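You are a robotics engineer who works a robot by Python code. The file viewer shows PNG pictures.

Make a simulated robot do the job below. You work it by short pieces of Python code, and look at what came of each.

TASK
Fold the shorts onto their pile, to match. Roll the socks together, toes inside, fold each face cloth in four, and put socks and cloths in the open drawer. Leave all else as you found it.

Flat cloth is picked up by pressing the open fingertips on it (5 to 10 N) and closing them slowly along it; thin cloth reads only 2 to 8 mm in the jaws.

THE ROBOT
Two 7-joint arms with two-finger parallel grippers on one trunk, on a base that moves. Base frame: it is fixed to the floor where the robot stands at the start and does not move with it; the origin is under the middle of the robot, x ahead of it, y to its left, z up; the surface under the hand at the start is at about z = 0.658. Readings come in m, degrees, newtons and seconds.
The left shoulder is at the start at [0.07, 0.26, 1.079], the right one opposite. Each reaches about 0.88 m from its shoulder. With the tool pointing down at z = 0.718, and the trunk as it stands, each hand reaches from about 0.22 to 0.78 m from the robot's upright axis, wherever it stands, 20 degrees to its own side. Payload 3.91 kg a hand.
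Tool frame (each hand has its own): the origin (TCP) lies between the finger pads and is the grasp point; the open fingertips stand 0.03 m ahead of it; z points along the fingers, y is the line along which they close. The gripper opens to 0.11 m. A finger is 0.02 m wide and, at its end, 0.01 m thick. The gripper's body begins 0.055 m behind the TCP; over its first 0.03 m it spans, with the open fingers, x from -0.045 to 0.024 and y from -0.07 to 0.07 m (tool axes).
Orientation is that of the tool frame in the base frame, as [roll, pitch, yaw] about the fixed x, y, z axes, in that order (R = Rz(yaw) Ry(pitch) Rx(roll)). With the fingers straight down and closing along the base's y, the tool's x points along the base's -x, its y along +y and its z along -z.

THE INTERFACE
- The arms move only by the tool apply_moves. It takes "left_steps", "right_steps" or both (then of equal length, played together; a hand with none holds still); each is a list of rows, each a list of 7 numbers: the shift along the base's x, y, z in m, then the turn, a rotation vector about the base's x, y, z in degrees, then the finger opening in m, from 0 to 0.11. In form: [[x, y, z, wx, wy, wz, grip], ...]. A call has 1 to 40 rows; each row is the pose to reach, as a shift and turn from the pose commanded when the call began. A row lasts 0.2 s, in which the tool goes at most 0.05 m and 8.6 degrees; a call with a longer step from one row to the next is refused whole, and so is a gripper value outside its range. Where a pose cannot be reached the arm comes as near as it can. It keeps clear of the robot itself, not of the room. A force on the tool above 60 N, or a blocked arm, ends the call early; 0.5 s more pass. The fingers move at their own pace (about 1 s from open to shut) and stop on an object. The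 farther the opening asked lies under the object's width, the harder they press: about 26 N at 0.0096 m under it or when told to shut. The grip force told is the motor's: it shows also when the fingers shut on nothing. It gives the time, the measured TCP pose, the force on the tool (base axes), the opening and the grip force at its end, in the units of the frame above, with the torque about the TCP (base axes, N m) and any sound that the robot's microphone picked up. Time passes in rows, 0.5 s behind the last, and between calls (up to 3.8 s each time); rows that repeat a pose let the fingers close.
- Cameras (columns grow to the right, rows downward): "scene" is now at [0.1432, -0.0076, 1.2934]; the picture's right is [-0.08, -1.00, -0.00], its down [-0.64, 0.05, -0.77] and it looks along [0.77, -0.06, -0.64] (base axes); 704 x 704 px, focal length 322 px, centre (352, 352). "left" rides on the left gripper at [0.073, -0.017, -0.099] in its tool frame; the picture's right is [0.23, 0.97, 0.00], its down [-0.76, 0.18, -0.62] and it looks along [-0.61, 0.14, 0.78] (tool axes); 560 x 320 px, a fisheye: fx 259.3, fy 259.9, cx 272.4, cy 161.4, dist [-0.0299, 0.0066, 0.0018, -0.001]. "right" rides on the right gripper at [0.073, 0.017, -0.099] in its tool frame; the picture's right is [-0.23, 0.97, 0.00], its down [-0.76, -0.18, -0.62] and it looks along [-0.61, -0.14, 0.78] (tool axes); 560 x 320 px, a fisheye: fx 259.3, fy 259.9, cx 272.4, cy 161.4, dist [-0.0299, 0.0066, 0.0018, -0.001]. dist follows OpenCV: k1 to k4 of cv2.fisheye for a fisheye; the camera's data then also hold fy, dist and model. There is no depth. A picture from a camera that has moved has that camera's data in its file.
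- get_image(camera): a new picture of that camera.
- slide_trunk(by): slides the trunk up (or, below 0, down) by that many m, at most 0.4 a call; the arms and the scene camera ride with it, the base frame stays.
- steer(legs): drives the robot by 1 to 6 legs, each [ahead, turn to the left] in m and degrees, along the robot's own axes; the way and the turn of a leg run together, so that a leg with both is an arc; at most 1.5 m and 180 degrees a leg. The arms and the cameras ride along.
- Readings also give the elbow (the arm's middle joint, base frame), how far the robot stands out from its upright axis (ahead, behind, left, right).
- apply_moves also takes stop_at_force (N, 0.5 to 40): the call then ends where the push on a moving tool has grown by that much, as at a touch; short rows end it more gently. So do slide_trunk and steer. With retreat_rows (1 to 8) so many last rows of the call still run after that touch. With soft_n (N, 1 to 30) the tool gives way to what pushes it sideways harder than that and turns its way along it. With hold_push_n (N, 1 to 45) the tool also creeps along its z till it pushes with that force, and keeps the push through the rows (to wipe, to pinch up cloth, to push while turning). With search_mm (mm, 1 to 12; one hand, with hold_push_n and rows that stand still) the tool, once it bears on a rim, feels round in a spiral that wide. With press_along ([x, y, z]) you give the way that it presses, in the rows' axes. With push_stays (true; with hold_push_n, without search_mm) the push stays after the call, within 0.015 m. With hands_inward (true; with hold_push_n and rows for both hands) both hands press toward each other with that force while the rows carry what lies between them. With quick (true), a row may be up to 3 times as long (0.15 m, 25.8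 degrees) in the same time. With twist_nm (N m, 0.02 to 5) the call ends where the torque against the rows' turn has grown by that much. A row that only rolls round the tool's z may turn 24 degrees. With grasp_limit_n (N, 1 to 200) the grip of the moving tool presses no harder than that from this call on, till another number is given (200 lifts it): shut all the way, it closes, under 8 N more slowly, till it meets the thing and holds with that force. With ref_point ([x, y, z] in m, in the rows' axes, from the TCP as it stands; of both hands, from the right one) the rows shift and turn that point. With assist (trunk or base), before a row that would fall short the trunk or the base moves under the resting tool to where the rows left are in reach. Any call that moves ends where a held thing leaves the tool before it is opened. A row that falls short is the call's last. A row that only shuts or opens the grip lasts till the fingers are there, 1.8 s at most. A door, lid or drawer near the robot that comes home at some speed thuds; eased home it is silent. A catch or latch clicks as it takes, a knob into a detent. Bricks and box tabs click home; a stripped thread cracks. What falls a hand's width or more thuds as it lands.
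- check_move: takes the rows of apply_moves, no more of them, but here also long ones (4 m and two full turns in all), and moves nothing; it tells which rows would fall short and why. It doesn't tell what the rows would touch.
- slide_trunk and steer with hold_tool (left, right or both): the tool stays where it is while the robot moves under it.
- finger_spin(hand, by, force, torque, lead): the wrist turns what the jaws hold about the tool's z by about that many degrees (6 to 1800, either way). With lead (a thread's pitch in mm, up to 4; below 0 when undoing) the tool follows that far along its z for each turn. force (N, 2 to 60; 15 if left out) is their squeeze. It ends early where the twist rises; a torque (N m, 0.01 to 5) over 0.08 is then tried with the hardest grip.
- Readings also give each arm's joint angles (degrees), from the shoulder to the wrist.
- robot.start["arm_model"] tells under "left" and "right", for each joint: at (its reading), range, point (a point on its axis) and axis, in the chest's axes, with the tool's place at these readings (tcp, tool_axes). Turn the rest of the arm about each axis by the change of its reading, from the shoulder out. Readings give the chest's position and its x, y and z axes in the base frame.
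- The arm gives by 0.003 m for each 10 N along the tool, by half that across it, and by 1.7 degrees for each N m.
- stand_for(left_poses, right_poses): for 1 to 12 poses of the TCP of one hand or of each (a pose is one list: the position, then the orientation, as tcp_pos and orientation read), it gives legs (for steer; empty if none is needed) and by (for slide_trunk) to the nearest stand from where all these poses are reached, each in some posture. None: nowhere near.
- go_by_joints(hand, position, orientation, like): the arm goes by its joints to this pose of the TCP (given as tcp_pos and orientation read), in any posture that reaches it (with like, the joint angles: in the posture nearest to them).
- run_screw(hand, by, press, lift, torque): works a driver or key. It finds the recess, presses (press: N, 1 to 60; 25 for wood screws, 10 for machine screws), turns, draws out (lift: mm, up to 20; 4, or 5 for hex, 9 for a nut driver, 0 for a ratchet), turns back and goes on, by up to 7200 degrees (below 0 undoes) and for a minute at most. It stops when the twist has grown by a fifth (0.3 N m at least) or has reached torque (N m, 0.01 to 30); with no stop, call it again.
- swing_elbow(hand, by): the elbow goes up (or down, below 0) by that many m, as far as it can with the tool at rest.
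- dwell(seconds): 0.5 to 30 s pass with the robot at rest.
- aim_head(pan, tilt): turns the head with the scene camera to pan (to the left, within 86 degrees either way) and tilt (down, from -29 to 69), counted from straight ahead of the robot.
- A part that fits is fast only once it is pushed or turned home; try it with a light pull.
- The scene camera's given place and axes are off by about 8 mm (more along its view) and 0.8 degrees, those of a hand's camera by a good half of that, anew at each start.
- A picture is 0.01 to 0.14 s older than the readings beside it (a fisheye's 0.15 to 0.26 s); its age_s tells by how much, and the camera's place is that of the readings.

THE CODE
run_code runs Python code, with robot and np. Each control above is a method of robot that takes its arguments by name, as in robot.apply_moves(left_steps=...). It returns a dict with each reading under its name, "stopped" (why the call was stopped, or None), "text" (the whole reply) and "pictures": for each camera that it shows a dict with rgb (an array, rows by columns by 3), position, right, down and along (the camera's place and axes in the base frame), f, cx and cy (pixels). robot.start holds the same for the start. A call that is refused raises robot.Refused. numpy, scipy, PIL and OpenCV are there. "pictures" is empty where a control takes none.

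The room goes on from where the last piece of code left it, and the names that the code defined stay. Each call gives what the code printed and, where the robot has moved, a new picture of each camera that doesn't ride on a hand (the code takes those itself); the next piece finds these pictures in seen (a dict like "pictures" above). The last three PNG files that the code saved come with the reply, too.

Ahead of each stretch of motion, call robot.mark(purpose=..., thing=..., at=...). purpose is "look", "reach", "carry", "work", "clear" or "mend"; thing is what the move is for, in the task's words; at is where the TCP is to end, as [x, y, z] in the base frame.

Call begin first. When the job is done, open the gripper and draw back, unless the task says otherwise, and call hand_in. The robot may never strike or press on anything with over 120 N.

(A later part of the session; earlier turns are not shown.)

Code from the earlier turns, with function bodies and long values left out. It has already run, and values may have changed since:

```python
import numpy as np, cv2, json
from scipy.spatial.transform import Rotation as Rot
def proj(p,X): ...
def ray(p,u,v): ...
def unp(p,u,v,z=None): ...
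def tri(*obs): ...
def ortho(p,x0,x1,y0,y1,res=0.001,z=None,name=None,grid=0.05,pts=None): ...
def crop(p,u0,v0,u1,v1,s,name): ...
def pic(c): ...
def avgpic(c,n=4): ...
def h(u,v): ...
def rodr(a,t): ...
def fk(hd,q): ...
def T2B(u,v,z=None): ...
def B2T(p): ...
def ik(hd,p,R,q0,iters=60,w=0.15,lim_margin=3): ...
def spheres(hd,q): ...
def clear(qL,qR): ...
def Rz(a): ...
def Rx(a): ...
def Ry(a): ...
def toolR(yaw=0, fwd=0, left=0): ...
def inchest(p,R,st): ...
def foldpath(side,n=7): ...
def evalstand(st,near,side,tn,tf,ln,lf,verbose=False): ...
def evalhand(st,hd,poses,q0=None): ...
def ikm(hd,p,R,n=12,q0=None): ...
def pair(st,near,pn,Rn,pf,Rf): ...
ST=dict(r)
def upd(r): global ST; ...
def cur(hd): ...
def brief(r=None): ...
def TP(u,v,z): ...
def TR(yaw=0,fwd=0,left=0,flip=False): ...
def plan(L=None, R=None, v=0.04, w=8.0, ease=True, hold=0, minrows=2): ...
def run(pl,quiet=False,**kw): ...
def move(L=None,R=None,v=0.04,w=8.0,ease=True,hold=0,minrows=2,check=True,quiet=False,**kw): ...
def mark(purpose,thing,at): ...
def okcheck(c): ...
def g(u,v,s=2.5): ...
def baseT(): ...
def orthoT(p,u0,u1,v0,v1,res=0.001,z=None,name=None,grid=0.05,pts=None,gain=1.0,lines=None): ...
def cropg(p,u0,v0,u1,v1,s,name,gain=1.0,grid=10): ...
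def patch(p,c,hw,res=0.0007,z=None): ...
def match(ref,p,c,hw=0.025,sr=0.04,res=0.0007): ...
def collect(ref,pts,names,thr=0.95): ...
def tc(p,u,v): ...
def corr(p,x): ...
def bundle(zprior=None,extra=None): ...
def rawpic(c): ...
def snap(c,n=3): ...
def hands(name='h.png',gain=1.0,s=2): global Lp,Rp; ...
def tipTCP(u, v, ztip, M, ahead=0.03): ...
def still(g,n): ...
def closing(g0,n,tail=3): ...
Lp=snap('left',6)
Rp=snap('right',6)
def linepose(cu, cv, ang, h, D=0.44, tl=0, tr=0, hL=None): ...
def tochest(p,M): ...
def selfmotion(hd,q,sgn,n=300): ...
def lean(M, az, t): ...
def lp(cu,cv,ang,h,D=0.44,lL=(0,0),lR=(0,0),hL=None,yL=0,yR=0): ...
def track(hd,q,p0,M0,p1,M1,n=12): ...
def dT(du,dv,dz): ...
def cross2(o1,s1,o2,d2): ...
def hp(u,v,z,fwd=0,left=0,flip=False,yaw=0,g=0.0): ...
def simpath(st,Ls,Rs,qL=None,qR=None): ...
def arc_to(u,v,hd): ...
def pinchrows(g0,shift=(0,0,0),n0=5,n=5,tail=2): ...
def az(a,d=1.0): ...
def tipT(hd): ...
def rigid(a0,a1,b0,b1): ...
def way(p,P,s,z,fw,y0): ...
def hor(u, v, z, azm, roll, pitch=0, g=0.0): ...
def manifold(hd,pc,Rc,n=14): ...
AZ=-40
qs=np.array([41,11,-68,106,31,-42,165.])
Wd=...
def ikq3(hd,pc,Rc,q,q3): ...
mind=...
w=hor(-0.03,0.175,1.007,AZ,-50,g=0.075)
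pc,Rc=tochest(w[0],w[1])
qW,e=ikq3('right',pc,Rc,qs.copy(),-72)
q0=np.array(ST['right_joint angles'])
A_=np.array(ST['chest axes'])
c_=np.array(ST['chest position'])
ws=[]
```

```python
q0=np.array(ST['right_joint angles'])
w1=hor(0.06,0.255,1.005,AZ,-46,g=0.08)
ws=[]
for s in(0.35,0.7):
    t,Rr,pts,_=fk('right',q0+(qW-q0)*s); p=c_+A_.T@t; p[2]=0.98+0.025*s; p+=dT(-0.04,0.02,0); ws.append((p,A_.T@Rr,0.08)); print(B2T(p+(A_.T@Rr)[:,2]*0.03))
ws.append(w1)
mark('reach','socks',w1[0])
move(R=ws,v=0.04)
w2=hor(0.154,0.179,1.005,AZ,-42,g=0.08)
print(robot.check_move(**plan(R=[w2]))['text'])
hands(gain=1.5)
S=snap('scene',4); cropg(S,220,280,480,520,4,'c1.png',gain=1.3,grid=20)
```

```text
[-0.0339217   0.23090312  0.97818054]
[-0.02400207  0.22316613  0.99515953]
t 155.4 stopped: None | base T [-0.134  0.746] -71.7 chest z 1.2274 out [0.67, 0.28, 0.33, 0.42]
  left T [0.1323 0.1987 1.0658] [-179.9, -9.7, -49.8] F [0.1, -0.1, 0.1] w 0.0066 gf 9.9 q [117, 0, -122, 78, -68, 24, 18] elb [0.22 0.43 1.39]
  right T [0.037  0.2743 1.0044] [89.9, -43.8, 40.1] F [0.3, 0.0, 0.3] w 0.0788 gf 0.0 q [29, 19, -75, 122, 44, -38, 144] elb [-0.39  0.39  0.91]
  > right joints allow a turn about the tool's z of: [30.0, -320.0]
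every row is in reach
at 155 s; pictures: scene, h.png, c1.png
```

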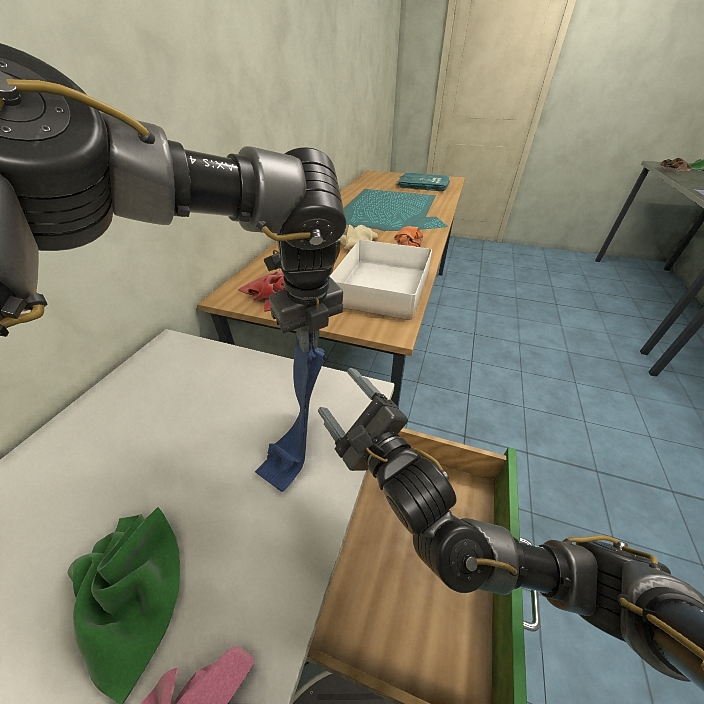

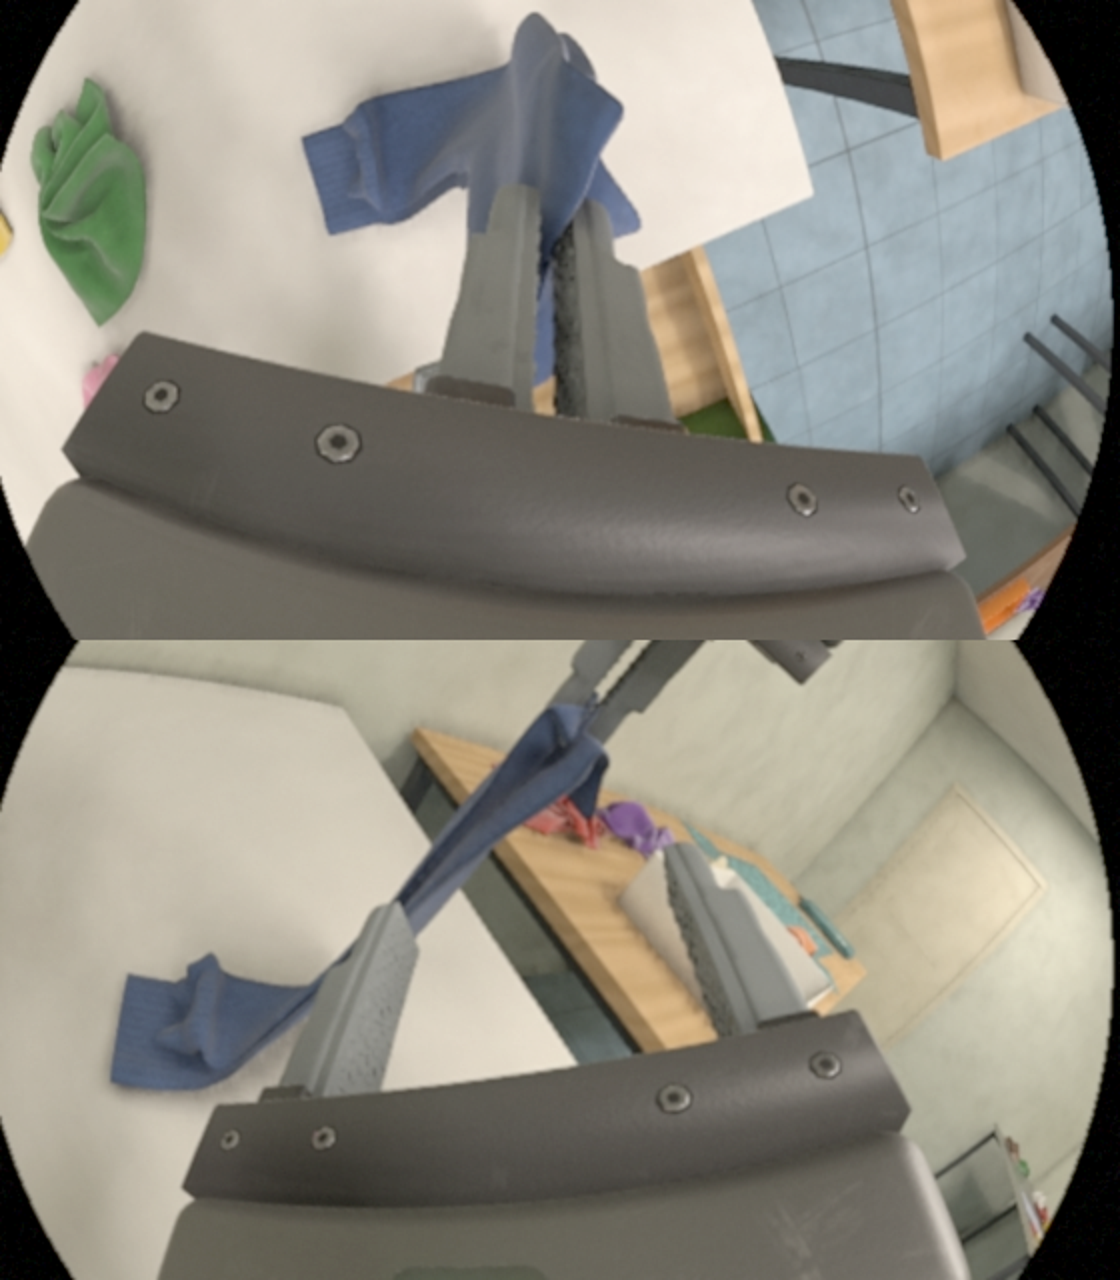

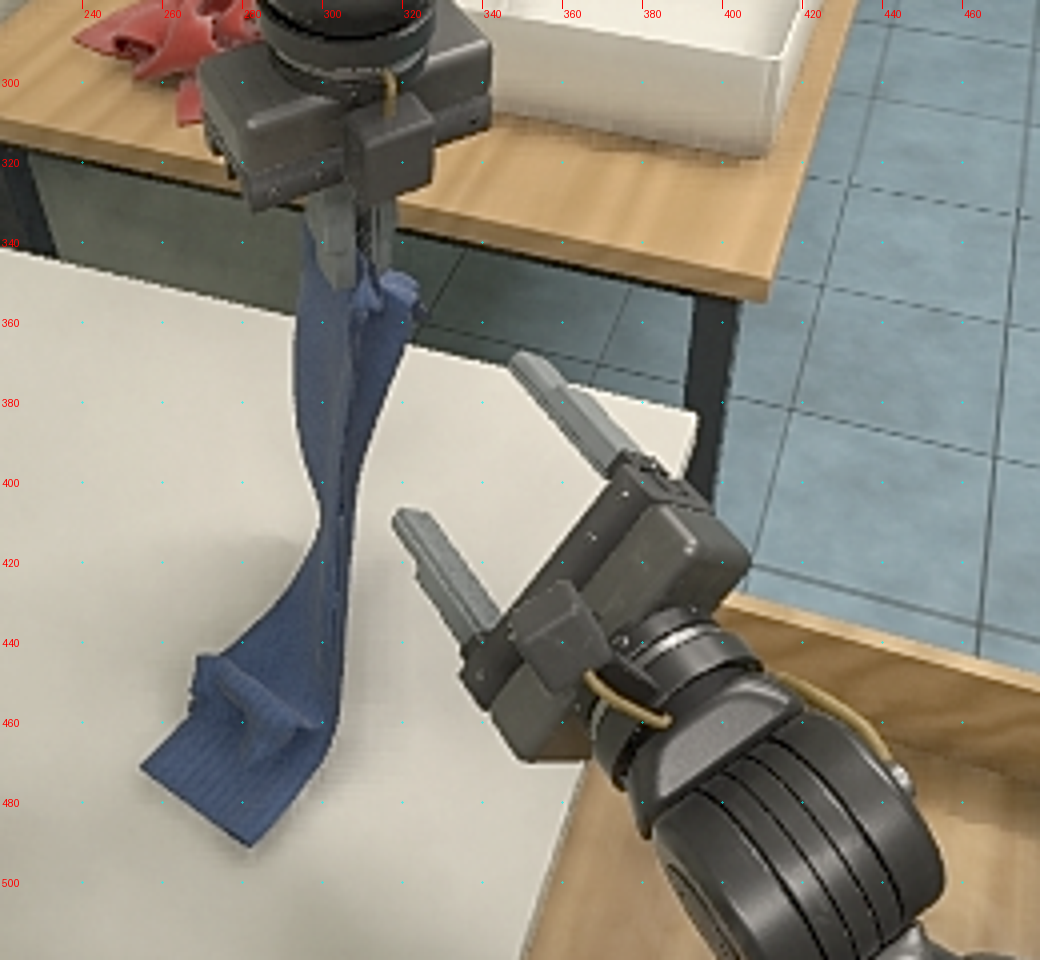

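```python
tL=cur('left')[0]+cur('left')[1][:,2]*0.03; axd=az(AZ); lat=az(AZ+90)
def onplane(p,u,v,ax):
    d=ray(p,u,v); o=np.array(p['position']); X=o+d*((tL-o)@axd+ax)/(d@axd); return np.round([(X-tL)@axd,(X-tL)@lat,X[2]],3)
print(B2T(tL))
for ax in(-0.03,-0.04,-0.05):
    print(ax)
    print(' scene',[onplane(S,u,v,ax).tolist() for u,v in((308,360),(306,380),(305,400),(304,420),(321,365),(314,385))])
    print(' right',[onplane(Rp,*h(u,v),ax).tolist() for u,v in((560,105),(500,170),(450,225),(410,270),(605,115),(540,170))])
cropg(Rp,170,10,340,170,7,'c1.png',gain=1.6,grid=20)
```

```text
[0.13621811 0.1955041  1.03622894]
-0.03
 scene [[-0.03, 0.015, 1.034], [-0.03, 0.024, 0.987], [-0.03, 0.033, 0.933], [-0.03, 0.042, 0.874], [-0.03, -0.01, 1.009], [-0.03, 0.009, 0.964]]
 right [[-0.03, 0.005, 1.038], [-0.03, 0.01, 1.001], [-0.03, 0.016, 0.967], [-0.03, 0.021, 0.936], [-0.03, -0.012, 1.044], [-0.03, -0.004, 1.01]]
-0.04
 scene [[-0.04, 0.019, 1.044], [-0.04, 0.028, 0.997], [-0.04, 0.036, 0.945], [-0.04, 0.045, 0.887], [-0.04, -0.005, 1.019], [-0.04, 0.013, 0.975]]
 right [[-0.04, 0.007, 1.04], [-0.04, 0.012, 1.005], [-0.04, 0.017, 0.973], [-0.04, 0.022, 0.943], [-0.04, -0.009, 1.046], [-0.04, -0.001, 1.013]]
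-0.05
 scene [[-0.05, 0.023, 1.054], [-0.05, 0.032, 1.008], [-0.05, 0.039, 0.958], [-0.05, 0.048, 0.901], [-0.05, -0.001, 1.029], [-0.05, 0.018, 0.987]]
 right [[-0.05, 0.009, 1.042], [-0.05, 0.013, 1.009], [-0.05, 0.018, 0.978], [-0.05, 0.023, 0.95], [-0.05, -0.007, 1.048], [-0.05, 0.001, 1.017]]
at 155 s; pictures: c1.png
```

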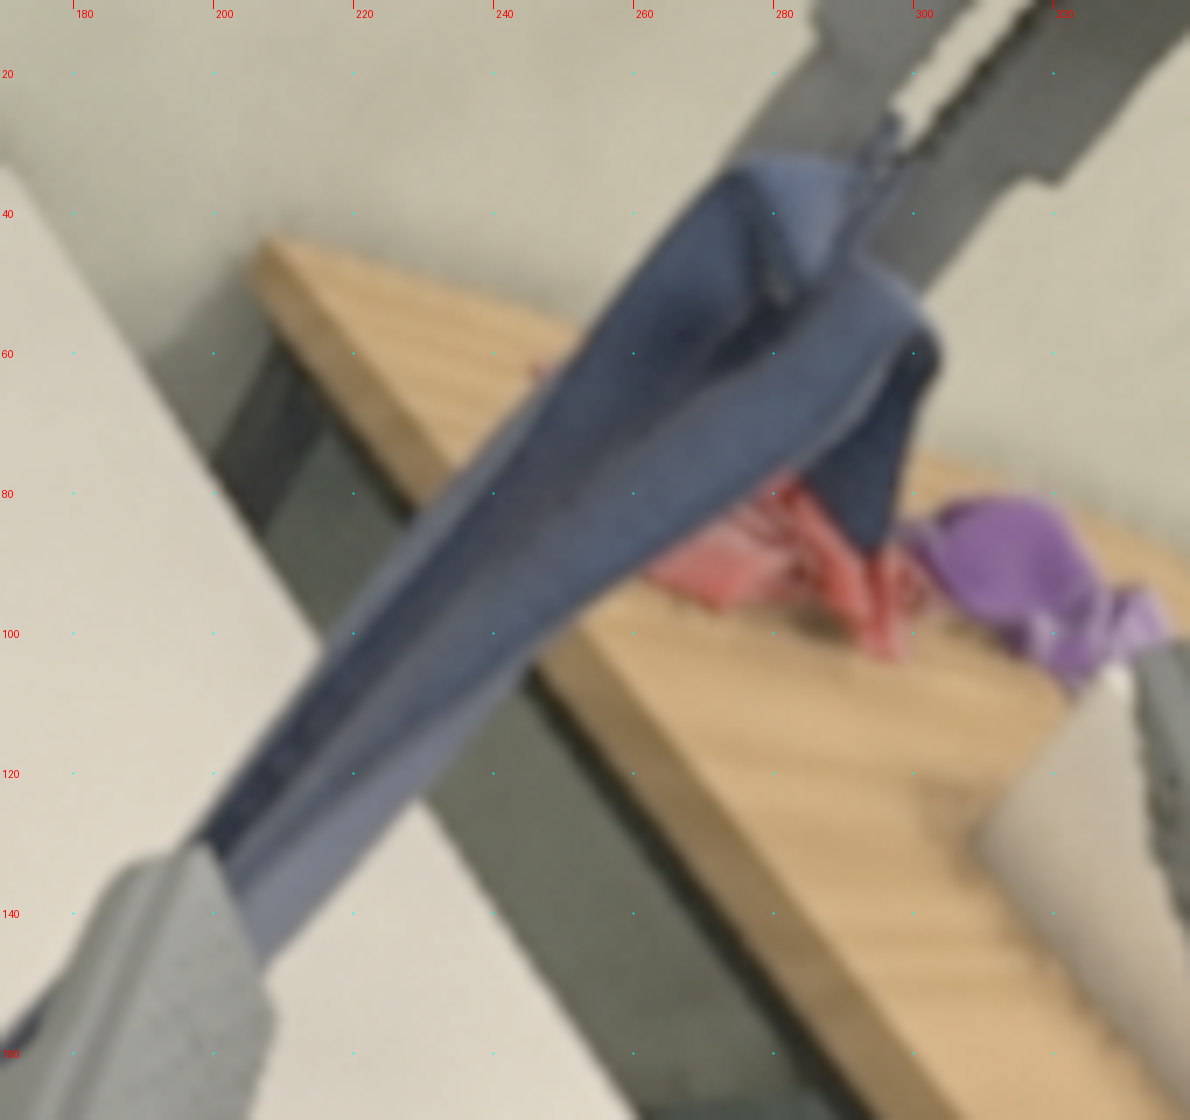

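```python
def horB(X,azm,roll,g,pitch=0):
    q=B2T(X); return hor(q[0],q[1],q[2],azm,roll,pitch,g)
X=tL+axd*0.02+lat*0.004; X[2]=0.999
mark('reach','socks',X-axd*0.03)
move(R=[horB(X-axd*0.075,AZ,-41,0.1),horB(X,AZ,-39,0.1)],v=0.025)
hands(gain=1.5)
S=snap('scene',4); cropg(S,220,280,480,520,4,'c1.png',gain=1.3,grid=20)
```

```text
t 157.3 stopped: None | base T [-0.134  0.746] -71.7 chest z 1.2276 out [0.67, 0.28, 0.33, 0.34]
  left T [0.1324 0.1986 1.0656] [-179.9, -9.7, -49.8] F [-0.1, -0.2, 0.0] w 0.0066 gf 9.8 q [117, 0, -122, 78, -68, 24, 18] elb [0.22 0.43 1.39]
  right T [0.1317 0.2047 0.9995] [90.0, -51.1, 39.9] F [0.1, 0.0, 0.1] w 0.1001 gf 0.0 q [34, 7, -65, 99, 28, -32, 162] elb [-0.3   0.38  0.92]
  > right joints allow a turn about the tool's z of: [20.0, -360.0]
at 157 s; pictures: scene, h.png, c1.png
```

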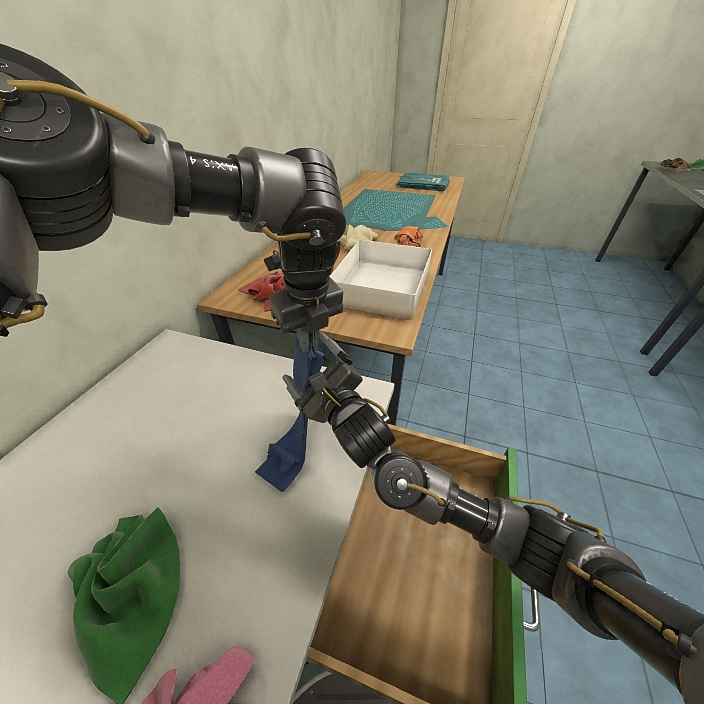

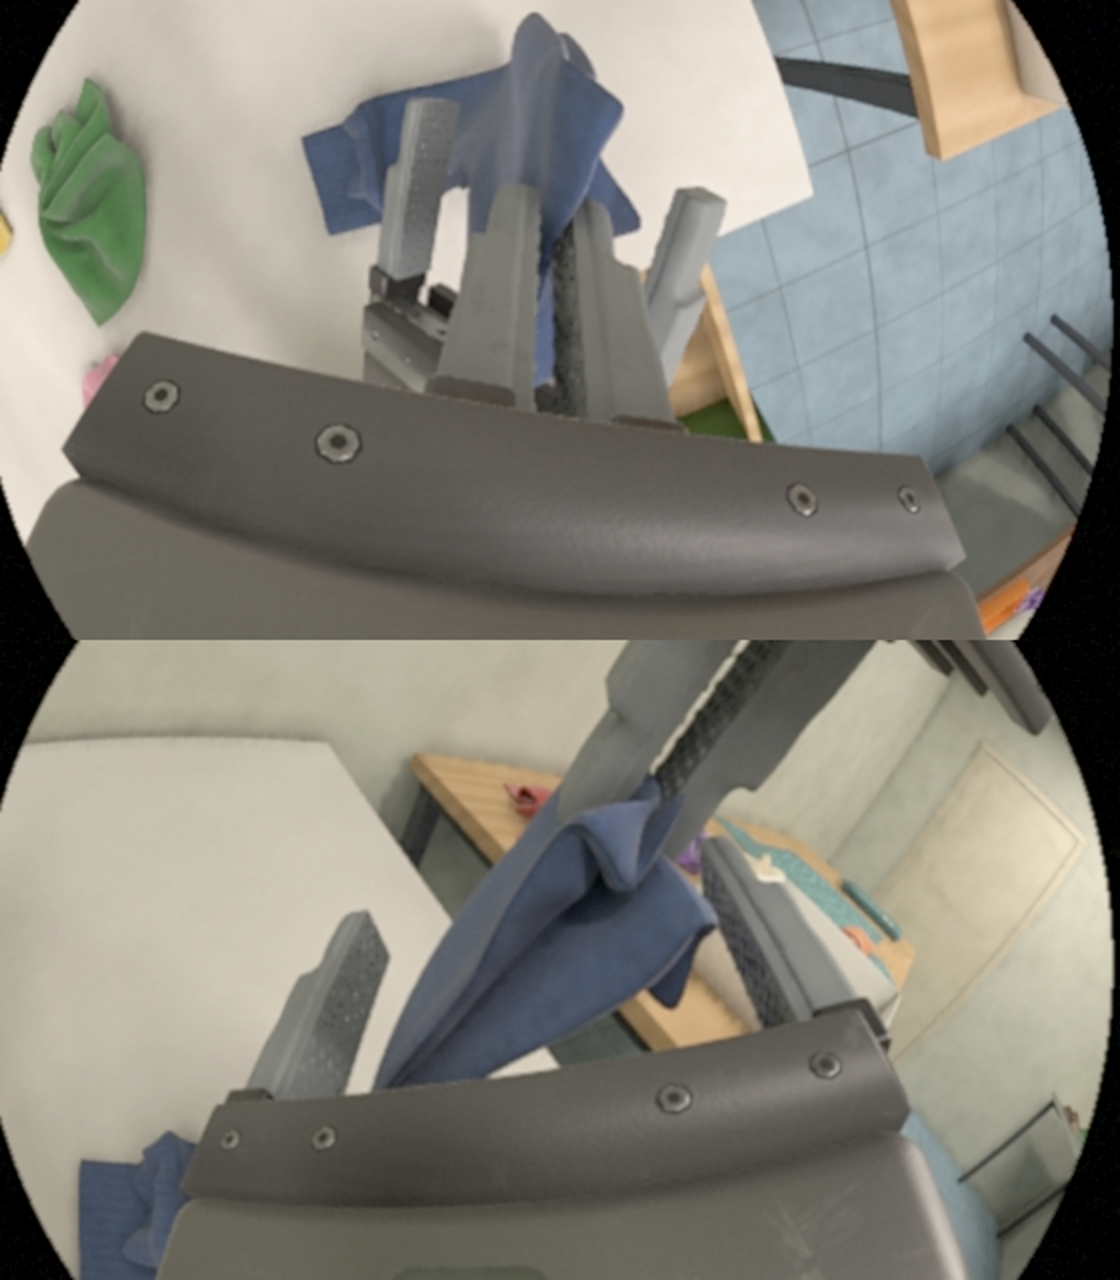

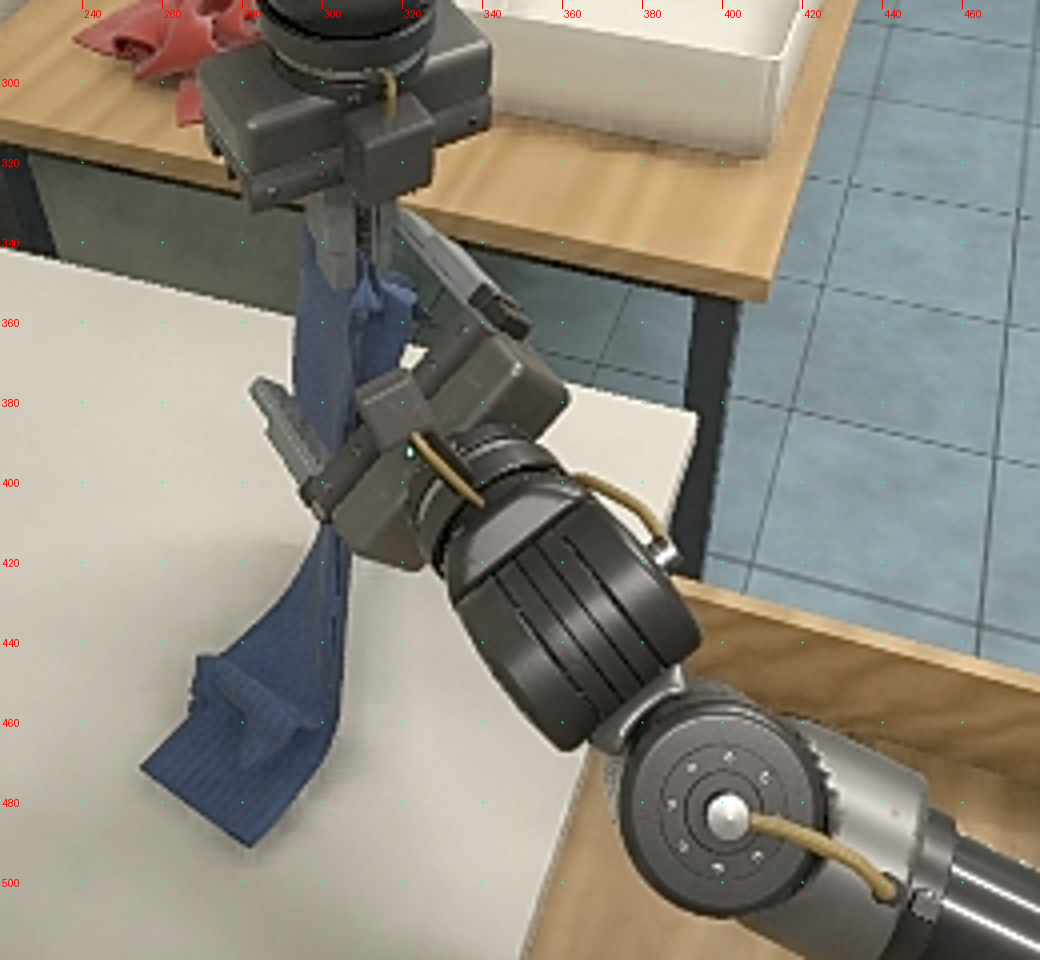

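```python
mark('reach','socks',cur('right')[0])
run(dict(right_steps=still(0.0,1)),stop_at_force=None) if False else run(dict(right_steps=still(0.0,1)))
hands(gain=1.5)
S=snap('scene',4); cropg(S,220,280,480,520,4,'c1.png',gain=1.3,grid=20)
```

```text
t 158.6 stopped: None | base T [-0.134  0.746] -71.7 chest z 1.2276 out [0.67, 0.28, 0.33, 0.34]
  left T [0.133  0.1992 1.0647] [-179.7, -9.7, -49.8] F [2.1, 1.1, -2.5] w 0.0066 gf 9.4 q [117, 0, -122, 78, -68, 24, 18] elb [0.22 0.43 1.38]
  right T [0.131  0.2045 0.9999] [89.8, -51.3, 40.0] F [-1.9, -1.1, 2.5] w 0.0049 gf 26.2 q [34, 7, -65, 99, 28, -32, 163] elb [-0.3   0.38  0.92]
  > right joints allow a turn about the tool's z of: [20.0, -360.0]
at 159 s; pictures: scene, h.png, c1.png
```

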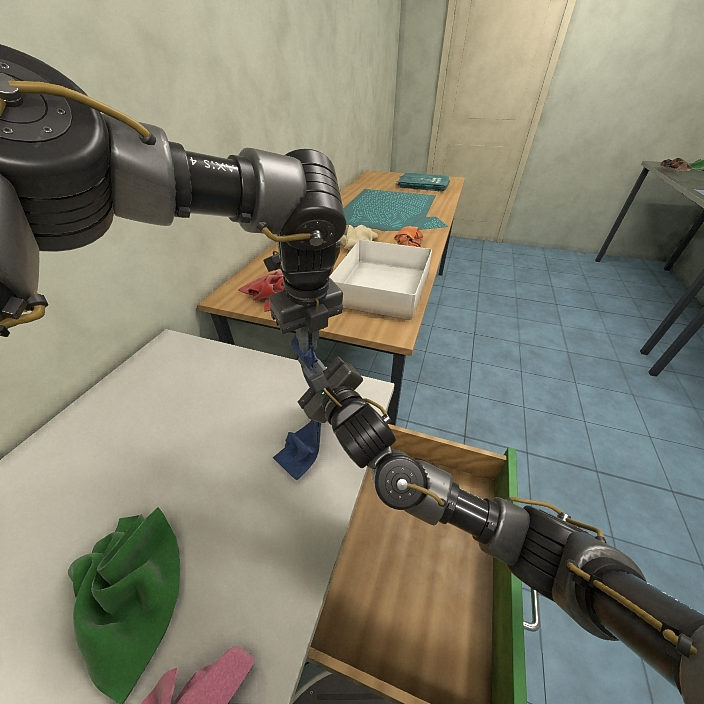

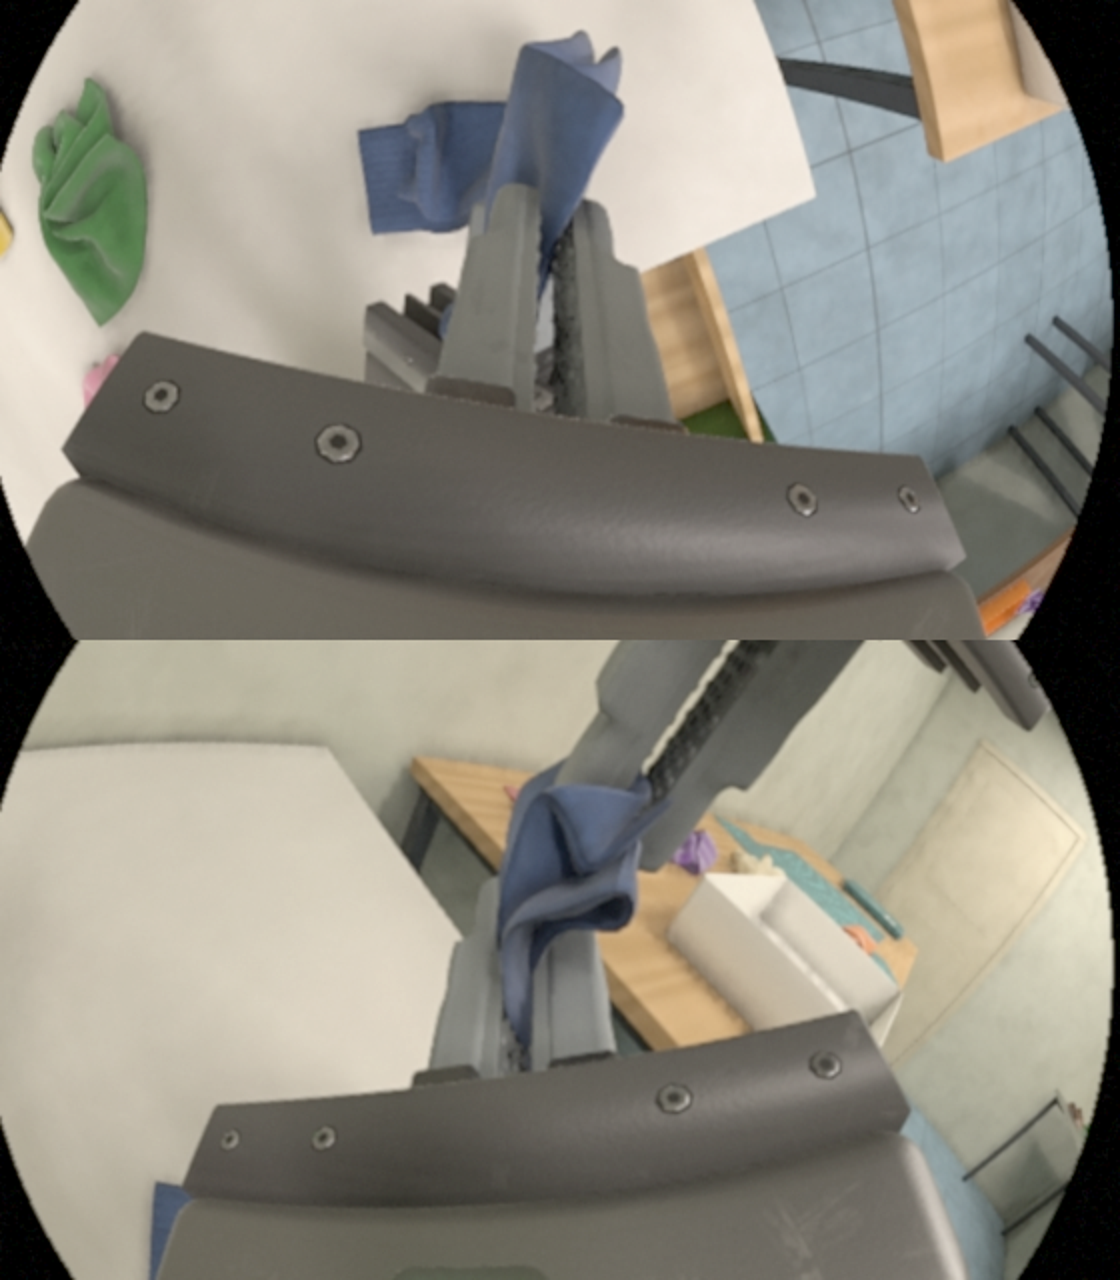

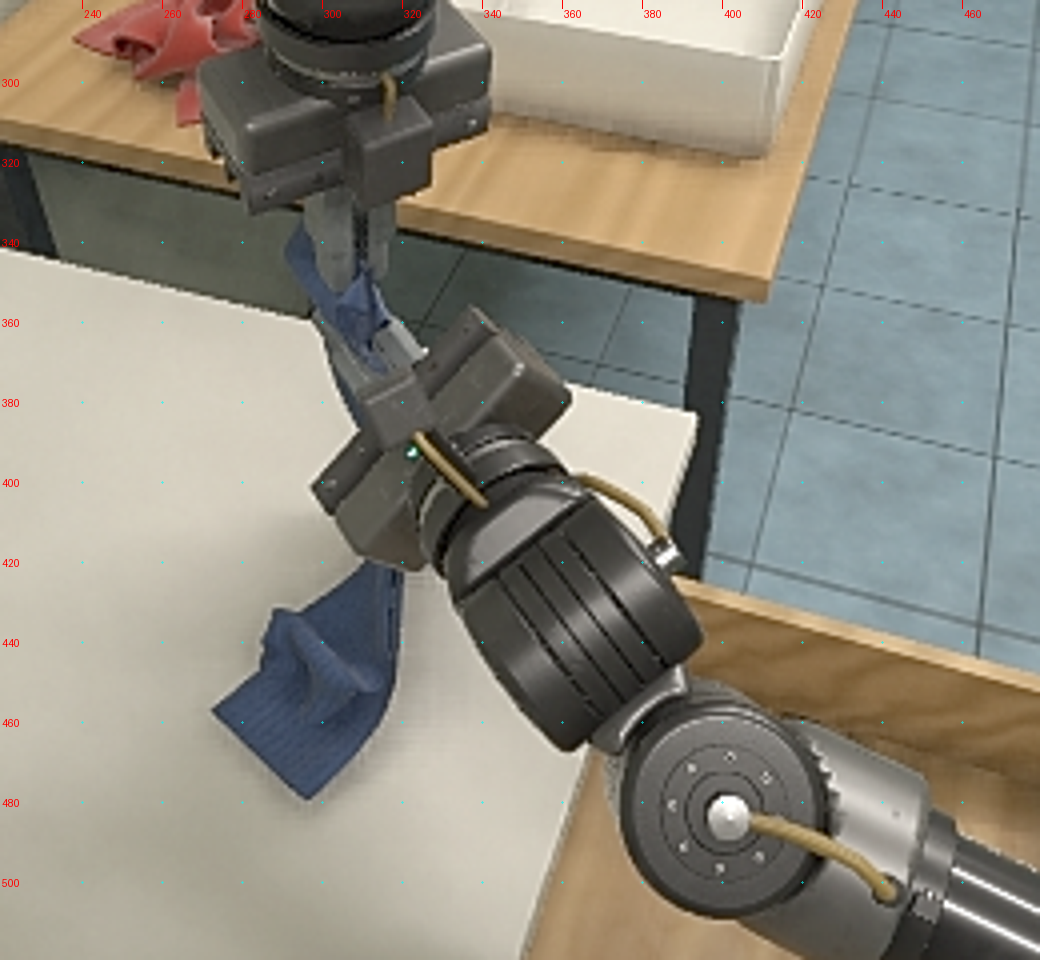

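```python
pL,ML=cur('left')
mark('clear','socks',pL+lat*0.15+[0,0,0.03])
move(L=[(pL+lat*0.016+[0,0,-0.004],None,0.0)],minrows=2,quiet=True)
move(L=[(pL+lat*0.028+[0,0,-0.002],None,0.035)],minrows=3,quiet=True)
wR=hor(0.04,0.125,0.925,-35,-44,g=0.0)
mark('work','socks',wR[0])
move(L=[(pL+lat*0.04+[0,0,0.04],None,0.05),hp(0.26,0.32,1.03,0,0,True,yaw=-35,g=0.06)],R=[(cur('right')[0]-lat*0.008,None,0.0),wR],v=0.025)
hands(gain=1.5)
S=snap('scene',4); cropg(S,220,300,480,540,4,'c1.png',gain=1.3,grid=20)
orthoT(Lp,0.0,0.26,0.08,0.38,res=0.0003,name='o.png',grid=0.02,gain=1.6,z=0.806);
```

```text
t 163.9 stopped: None | base T [-0.134  0.746] -71.7 chest z 1.2281 out [0.66, 0.28, 0.49, 0.44]
  left T [0.2601 0.3195 1.0591] [-180.0, 0.1, -44.9] F [-0.2, -0.3, 0.2] w 0.0595 gf 0.1 q [120, 28, -121, 103, -69, 22, 18] elb [0.38 0.52 1.39]
  right T [0.0153 0.142  0.9247] [89.7, -45.9, 45.2] F [0.2, 0.1, 0.1] w 0.0046 gf 25.9 q [22, 18, -42, 95, 0, -11, 164] elb [-0.4   0.42  0.9 ]
  > left joints allow a turn about the tool's z of: [190.0, -150.0]
  > right joints allow a turn about the tool's z of: [30.0, -360.0]
at 165 s; pictures: scene, h.png, c1.png, o.png
```

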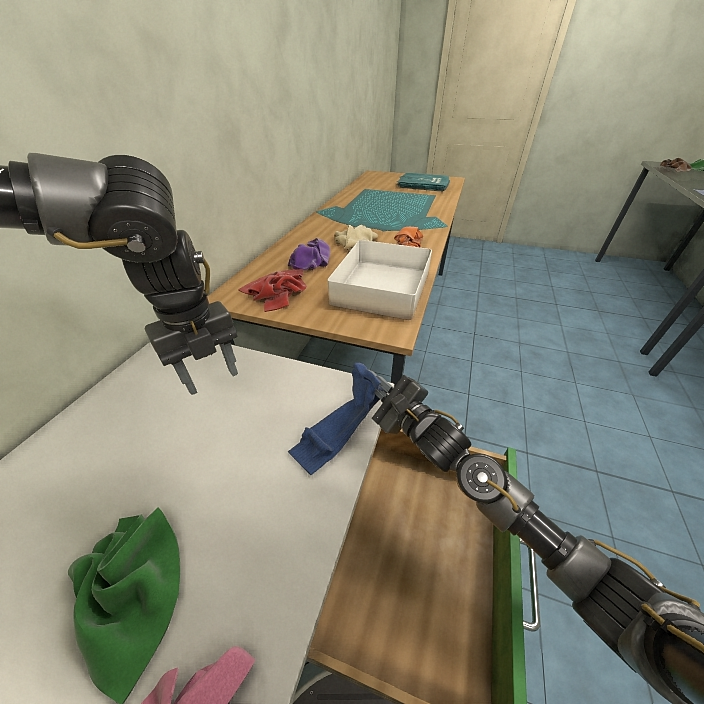

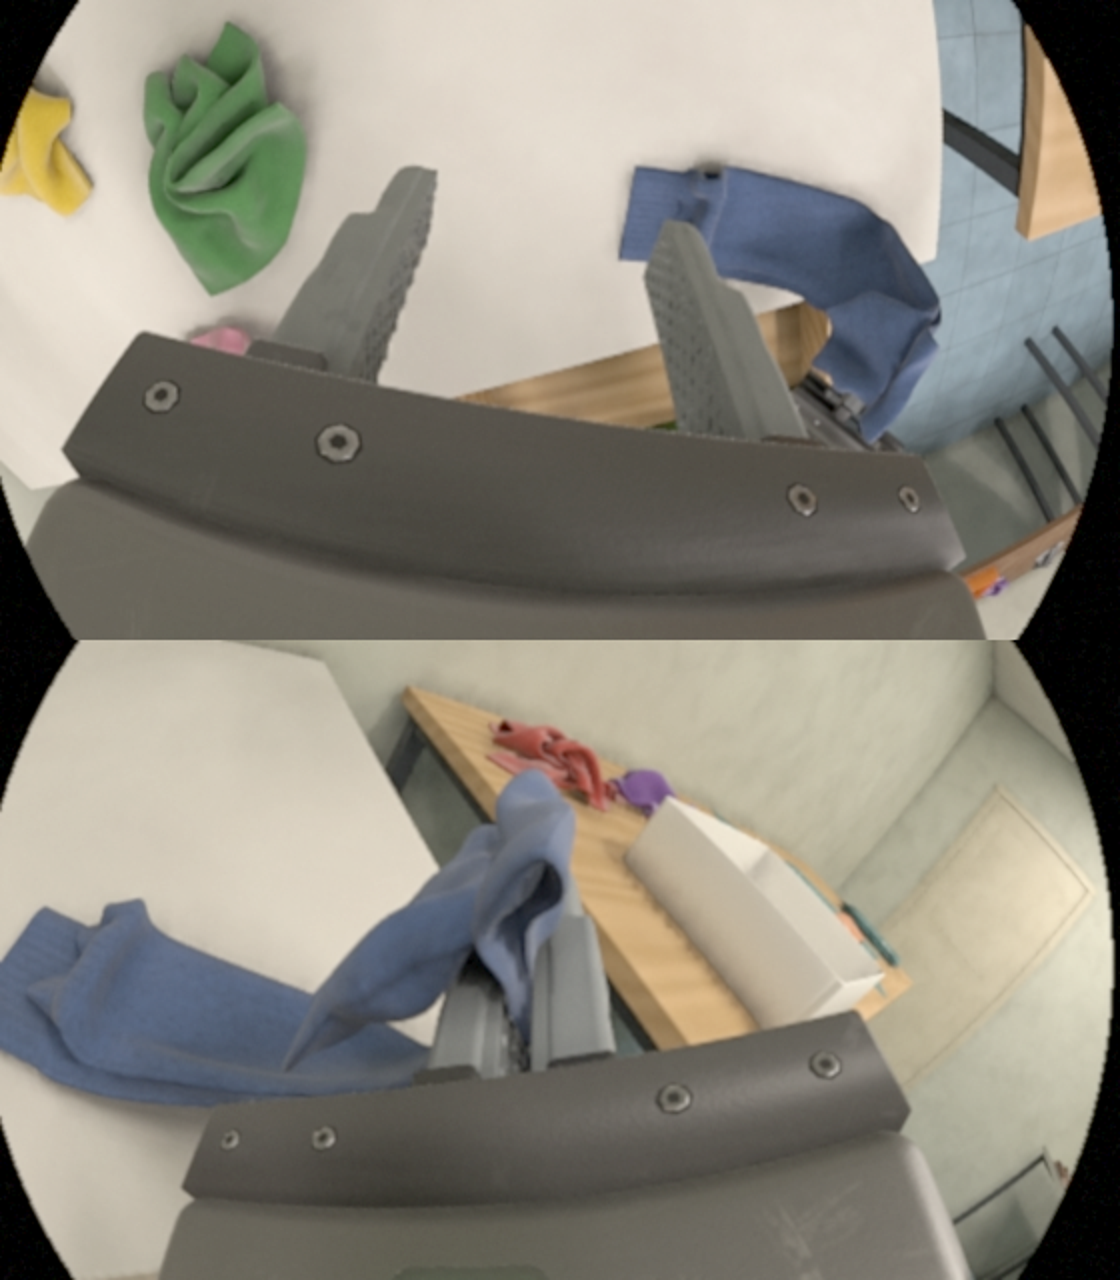

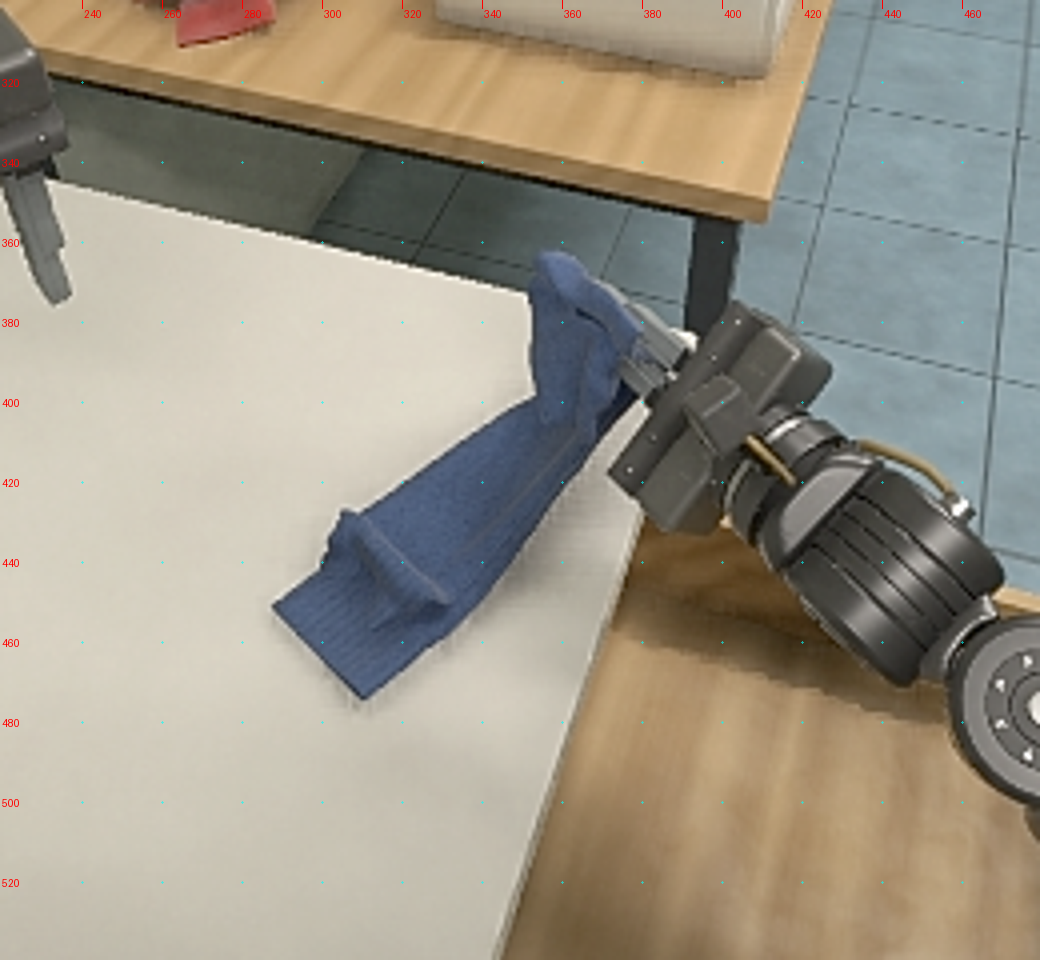

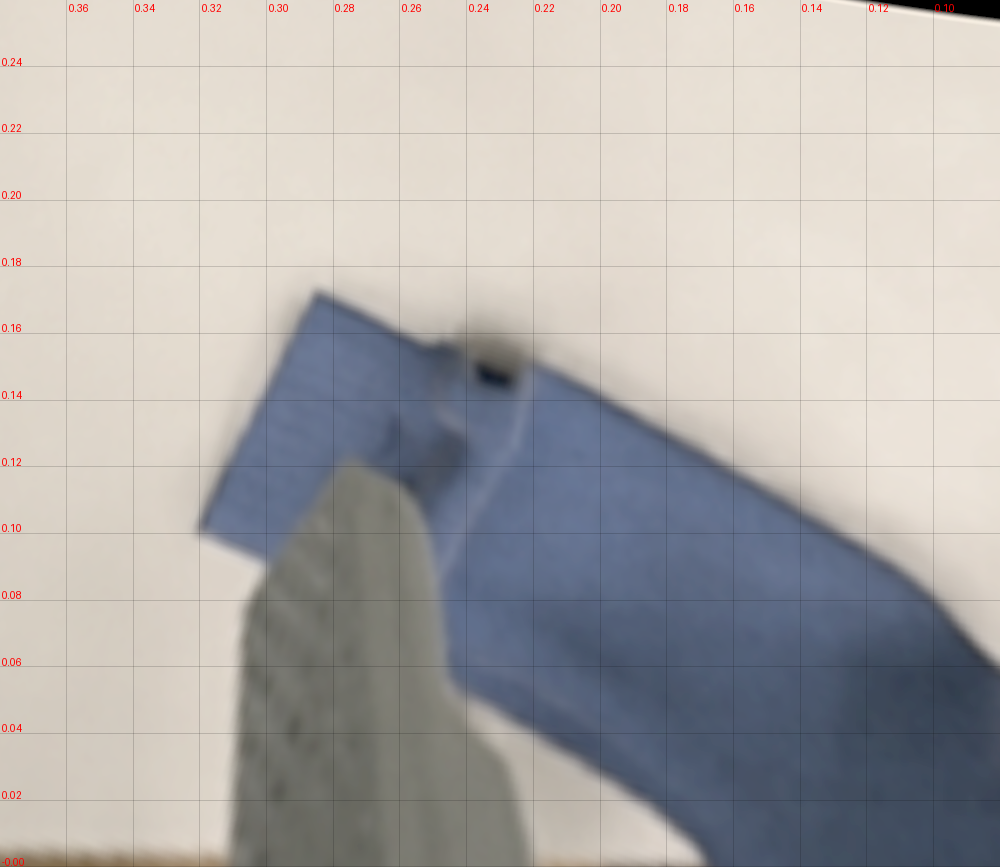

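```python
c=np.array([0.137,0.302])-0.042*np.array([np.cos(np.radians(64)),np.sin(np.radians(64))])
wl=hp(c[0]+0.002,c[1]-0.001,0.818,0,0,True,yaw=-26,g=0.052)
mark('reach','socks',wl[0]-[0,0,0.012])
move(L=[hp(c[0]+0.02,c[1]+0.01,0.89,0,0,True,yaw=-27,g=0.052),wl],v=0.035,quiet=True)
run(dict(left_steps=pinchrows(0.052,n0=6)),hold_push_n=8)
hands(gain=1.5)
```

```text
t 171.0 stopped: None | base T [-0.134  0.746] -71.7 chest z 1.2259 out [0.66, 0.28, 0.34, 0.44]
  left T [0.1197 0.2628 0.8339] [179.7, -0.1, -35.6] F [-0.1, -1.3, 8.9] w 0.0066 gf 18.2 q [92, 5, -124, 82, -57, 6, 35] elb [0.26 0.41 1.22]
  right T [0.015  0.1426 0.925 ] [89.7, -46.0, 45.2] F [0.4, 0.0, 0.2] w 0.0049 gf 25.8 q [22, 18, -42, 96, 0, -11, 164] elb [-0.4   0.42  0.9 ]
  > left joints allow a turn about the tool's z of: [220.0, -150.0]
at 171 s; pictures: scene, h.png
```

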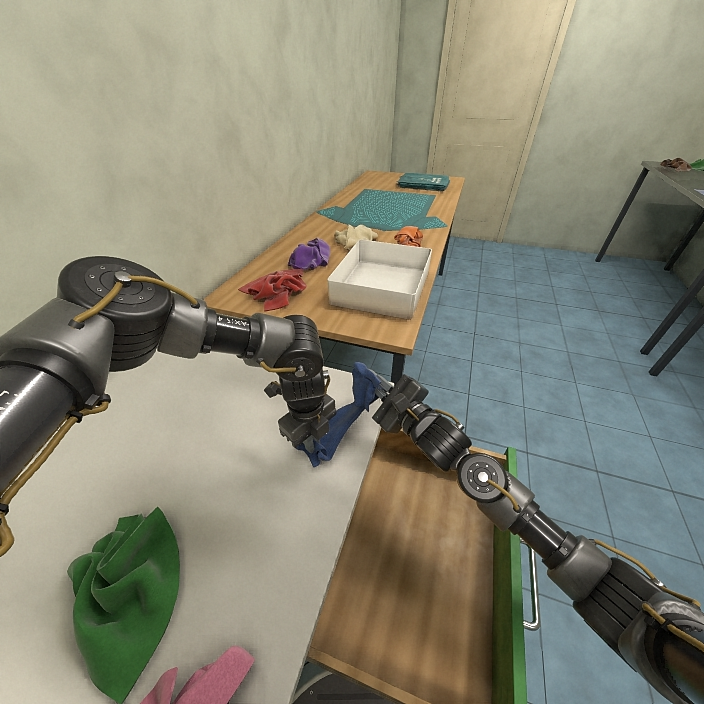

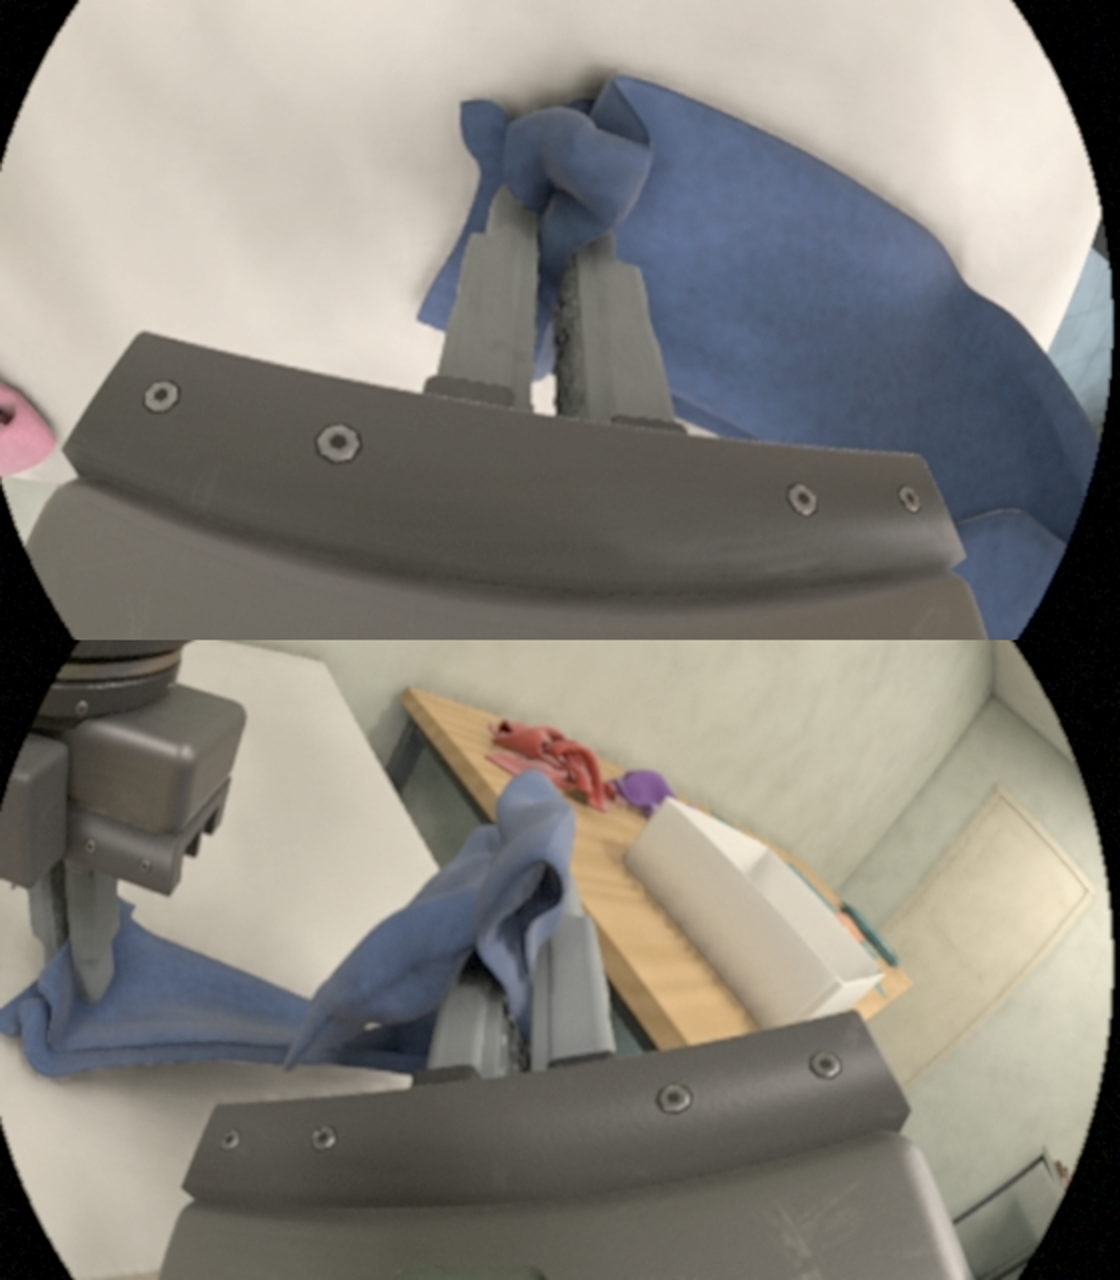

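```python
AZ=-35; axd=az(AZ); lat=az(AZ+90)
def wind(Rt,roll,la,dz,ax=0.0,yaw=None,left=0,fwd=0):
    X=TP(*Rt)+axd*ax+lat*la+[0,0,dz]; q=B2T(X)
    return hp(q[0],q[1],q[2],fwd,left,True,yaw=AZ if yaw is None else yaw),hor(*Rt,AZ,roll)
ws=[wind((0.055,0.13,0.94),-44-55,0.150,-0.098,-0.006,yaw=-31),wind((0.07,0.135,0.95),-44-110,0.137,-0.073,0.0),wind((0.085,0.14,0.96),-44-165,0.122,-0.055,0.002)]
mark('work','socks',ws[-1][1][0])
move(L=[w[0] for w in ws],R=[w[1] for w in ws],v=0.03,w=8.2)
hands(gain=1.5)
S=snap('scene',4); cropg(S,250,310,430,470,6,'c1.png',gain=1.3,grid=20)
```

```text
t 176.4 stopped: None | base T [-0.134  0.746] -71.7 chest z 1.2272 out [0.66, 0.28, 0.37, 0.45]
  left T [0.1572 0.2393 0.9314] [-179.9, 0.0, -45.1] F [-0.4, -0.5, 0.2] w 0.0066 gf 17.9 q [103, 8, -122, 83, -61, 16, 21] elb [0.28 0.42 1.3 ]
  right T [0.0611 0.1564 0.9599] [-89.6, 60.7, -134.8] F [0.7, 0.5, 0.2] w 0.0046 gf 26.6 q [45, 24, -80, 96, 28, -22, 15] elb [-0.39  0.32  0.98]
  > left joints allow a turn about the tool's z of: [200.0, -160.0]
  > right joints allow a turn about the tool's z of: [190.0, -220.0]
at 177 s; pictures: scene, h.png, c1.png
```

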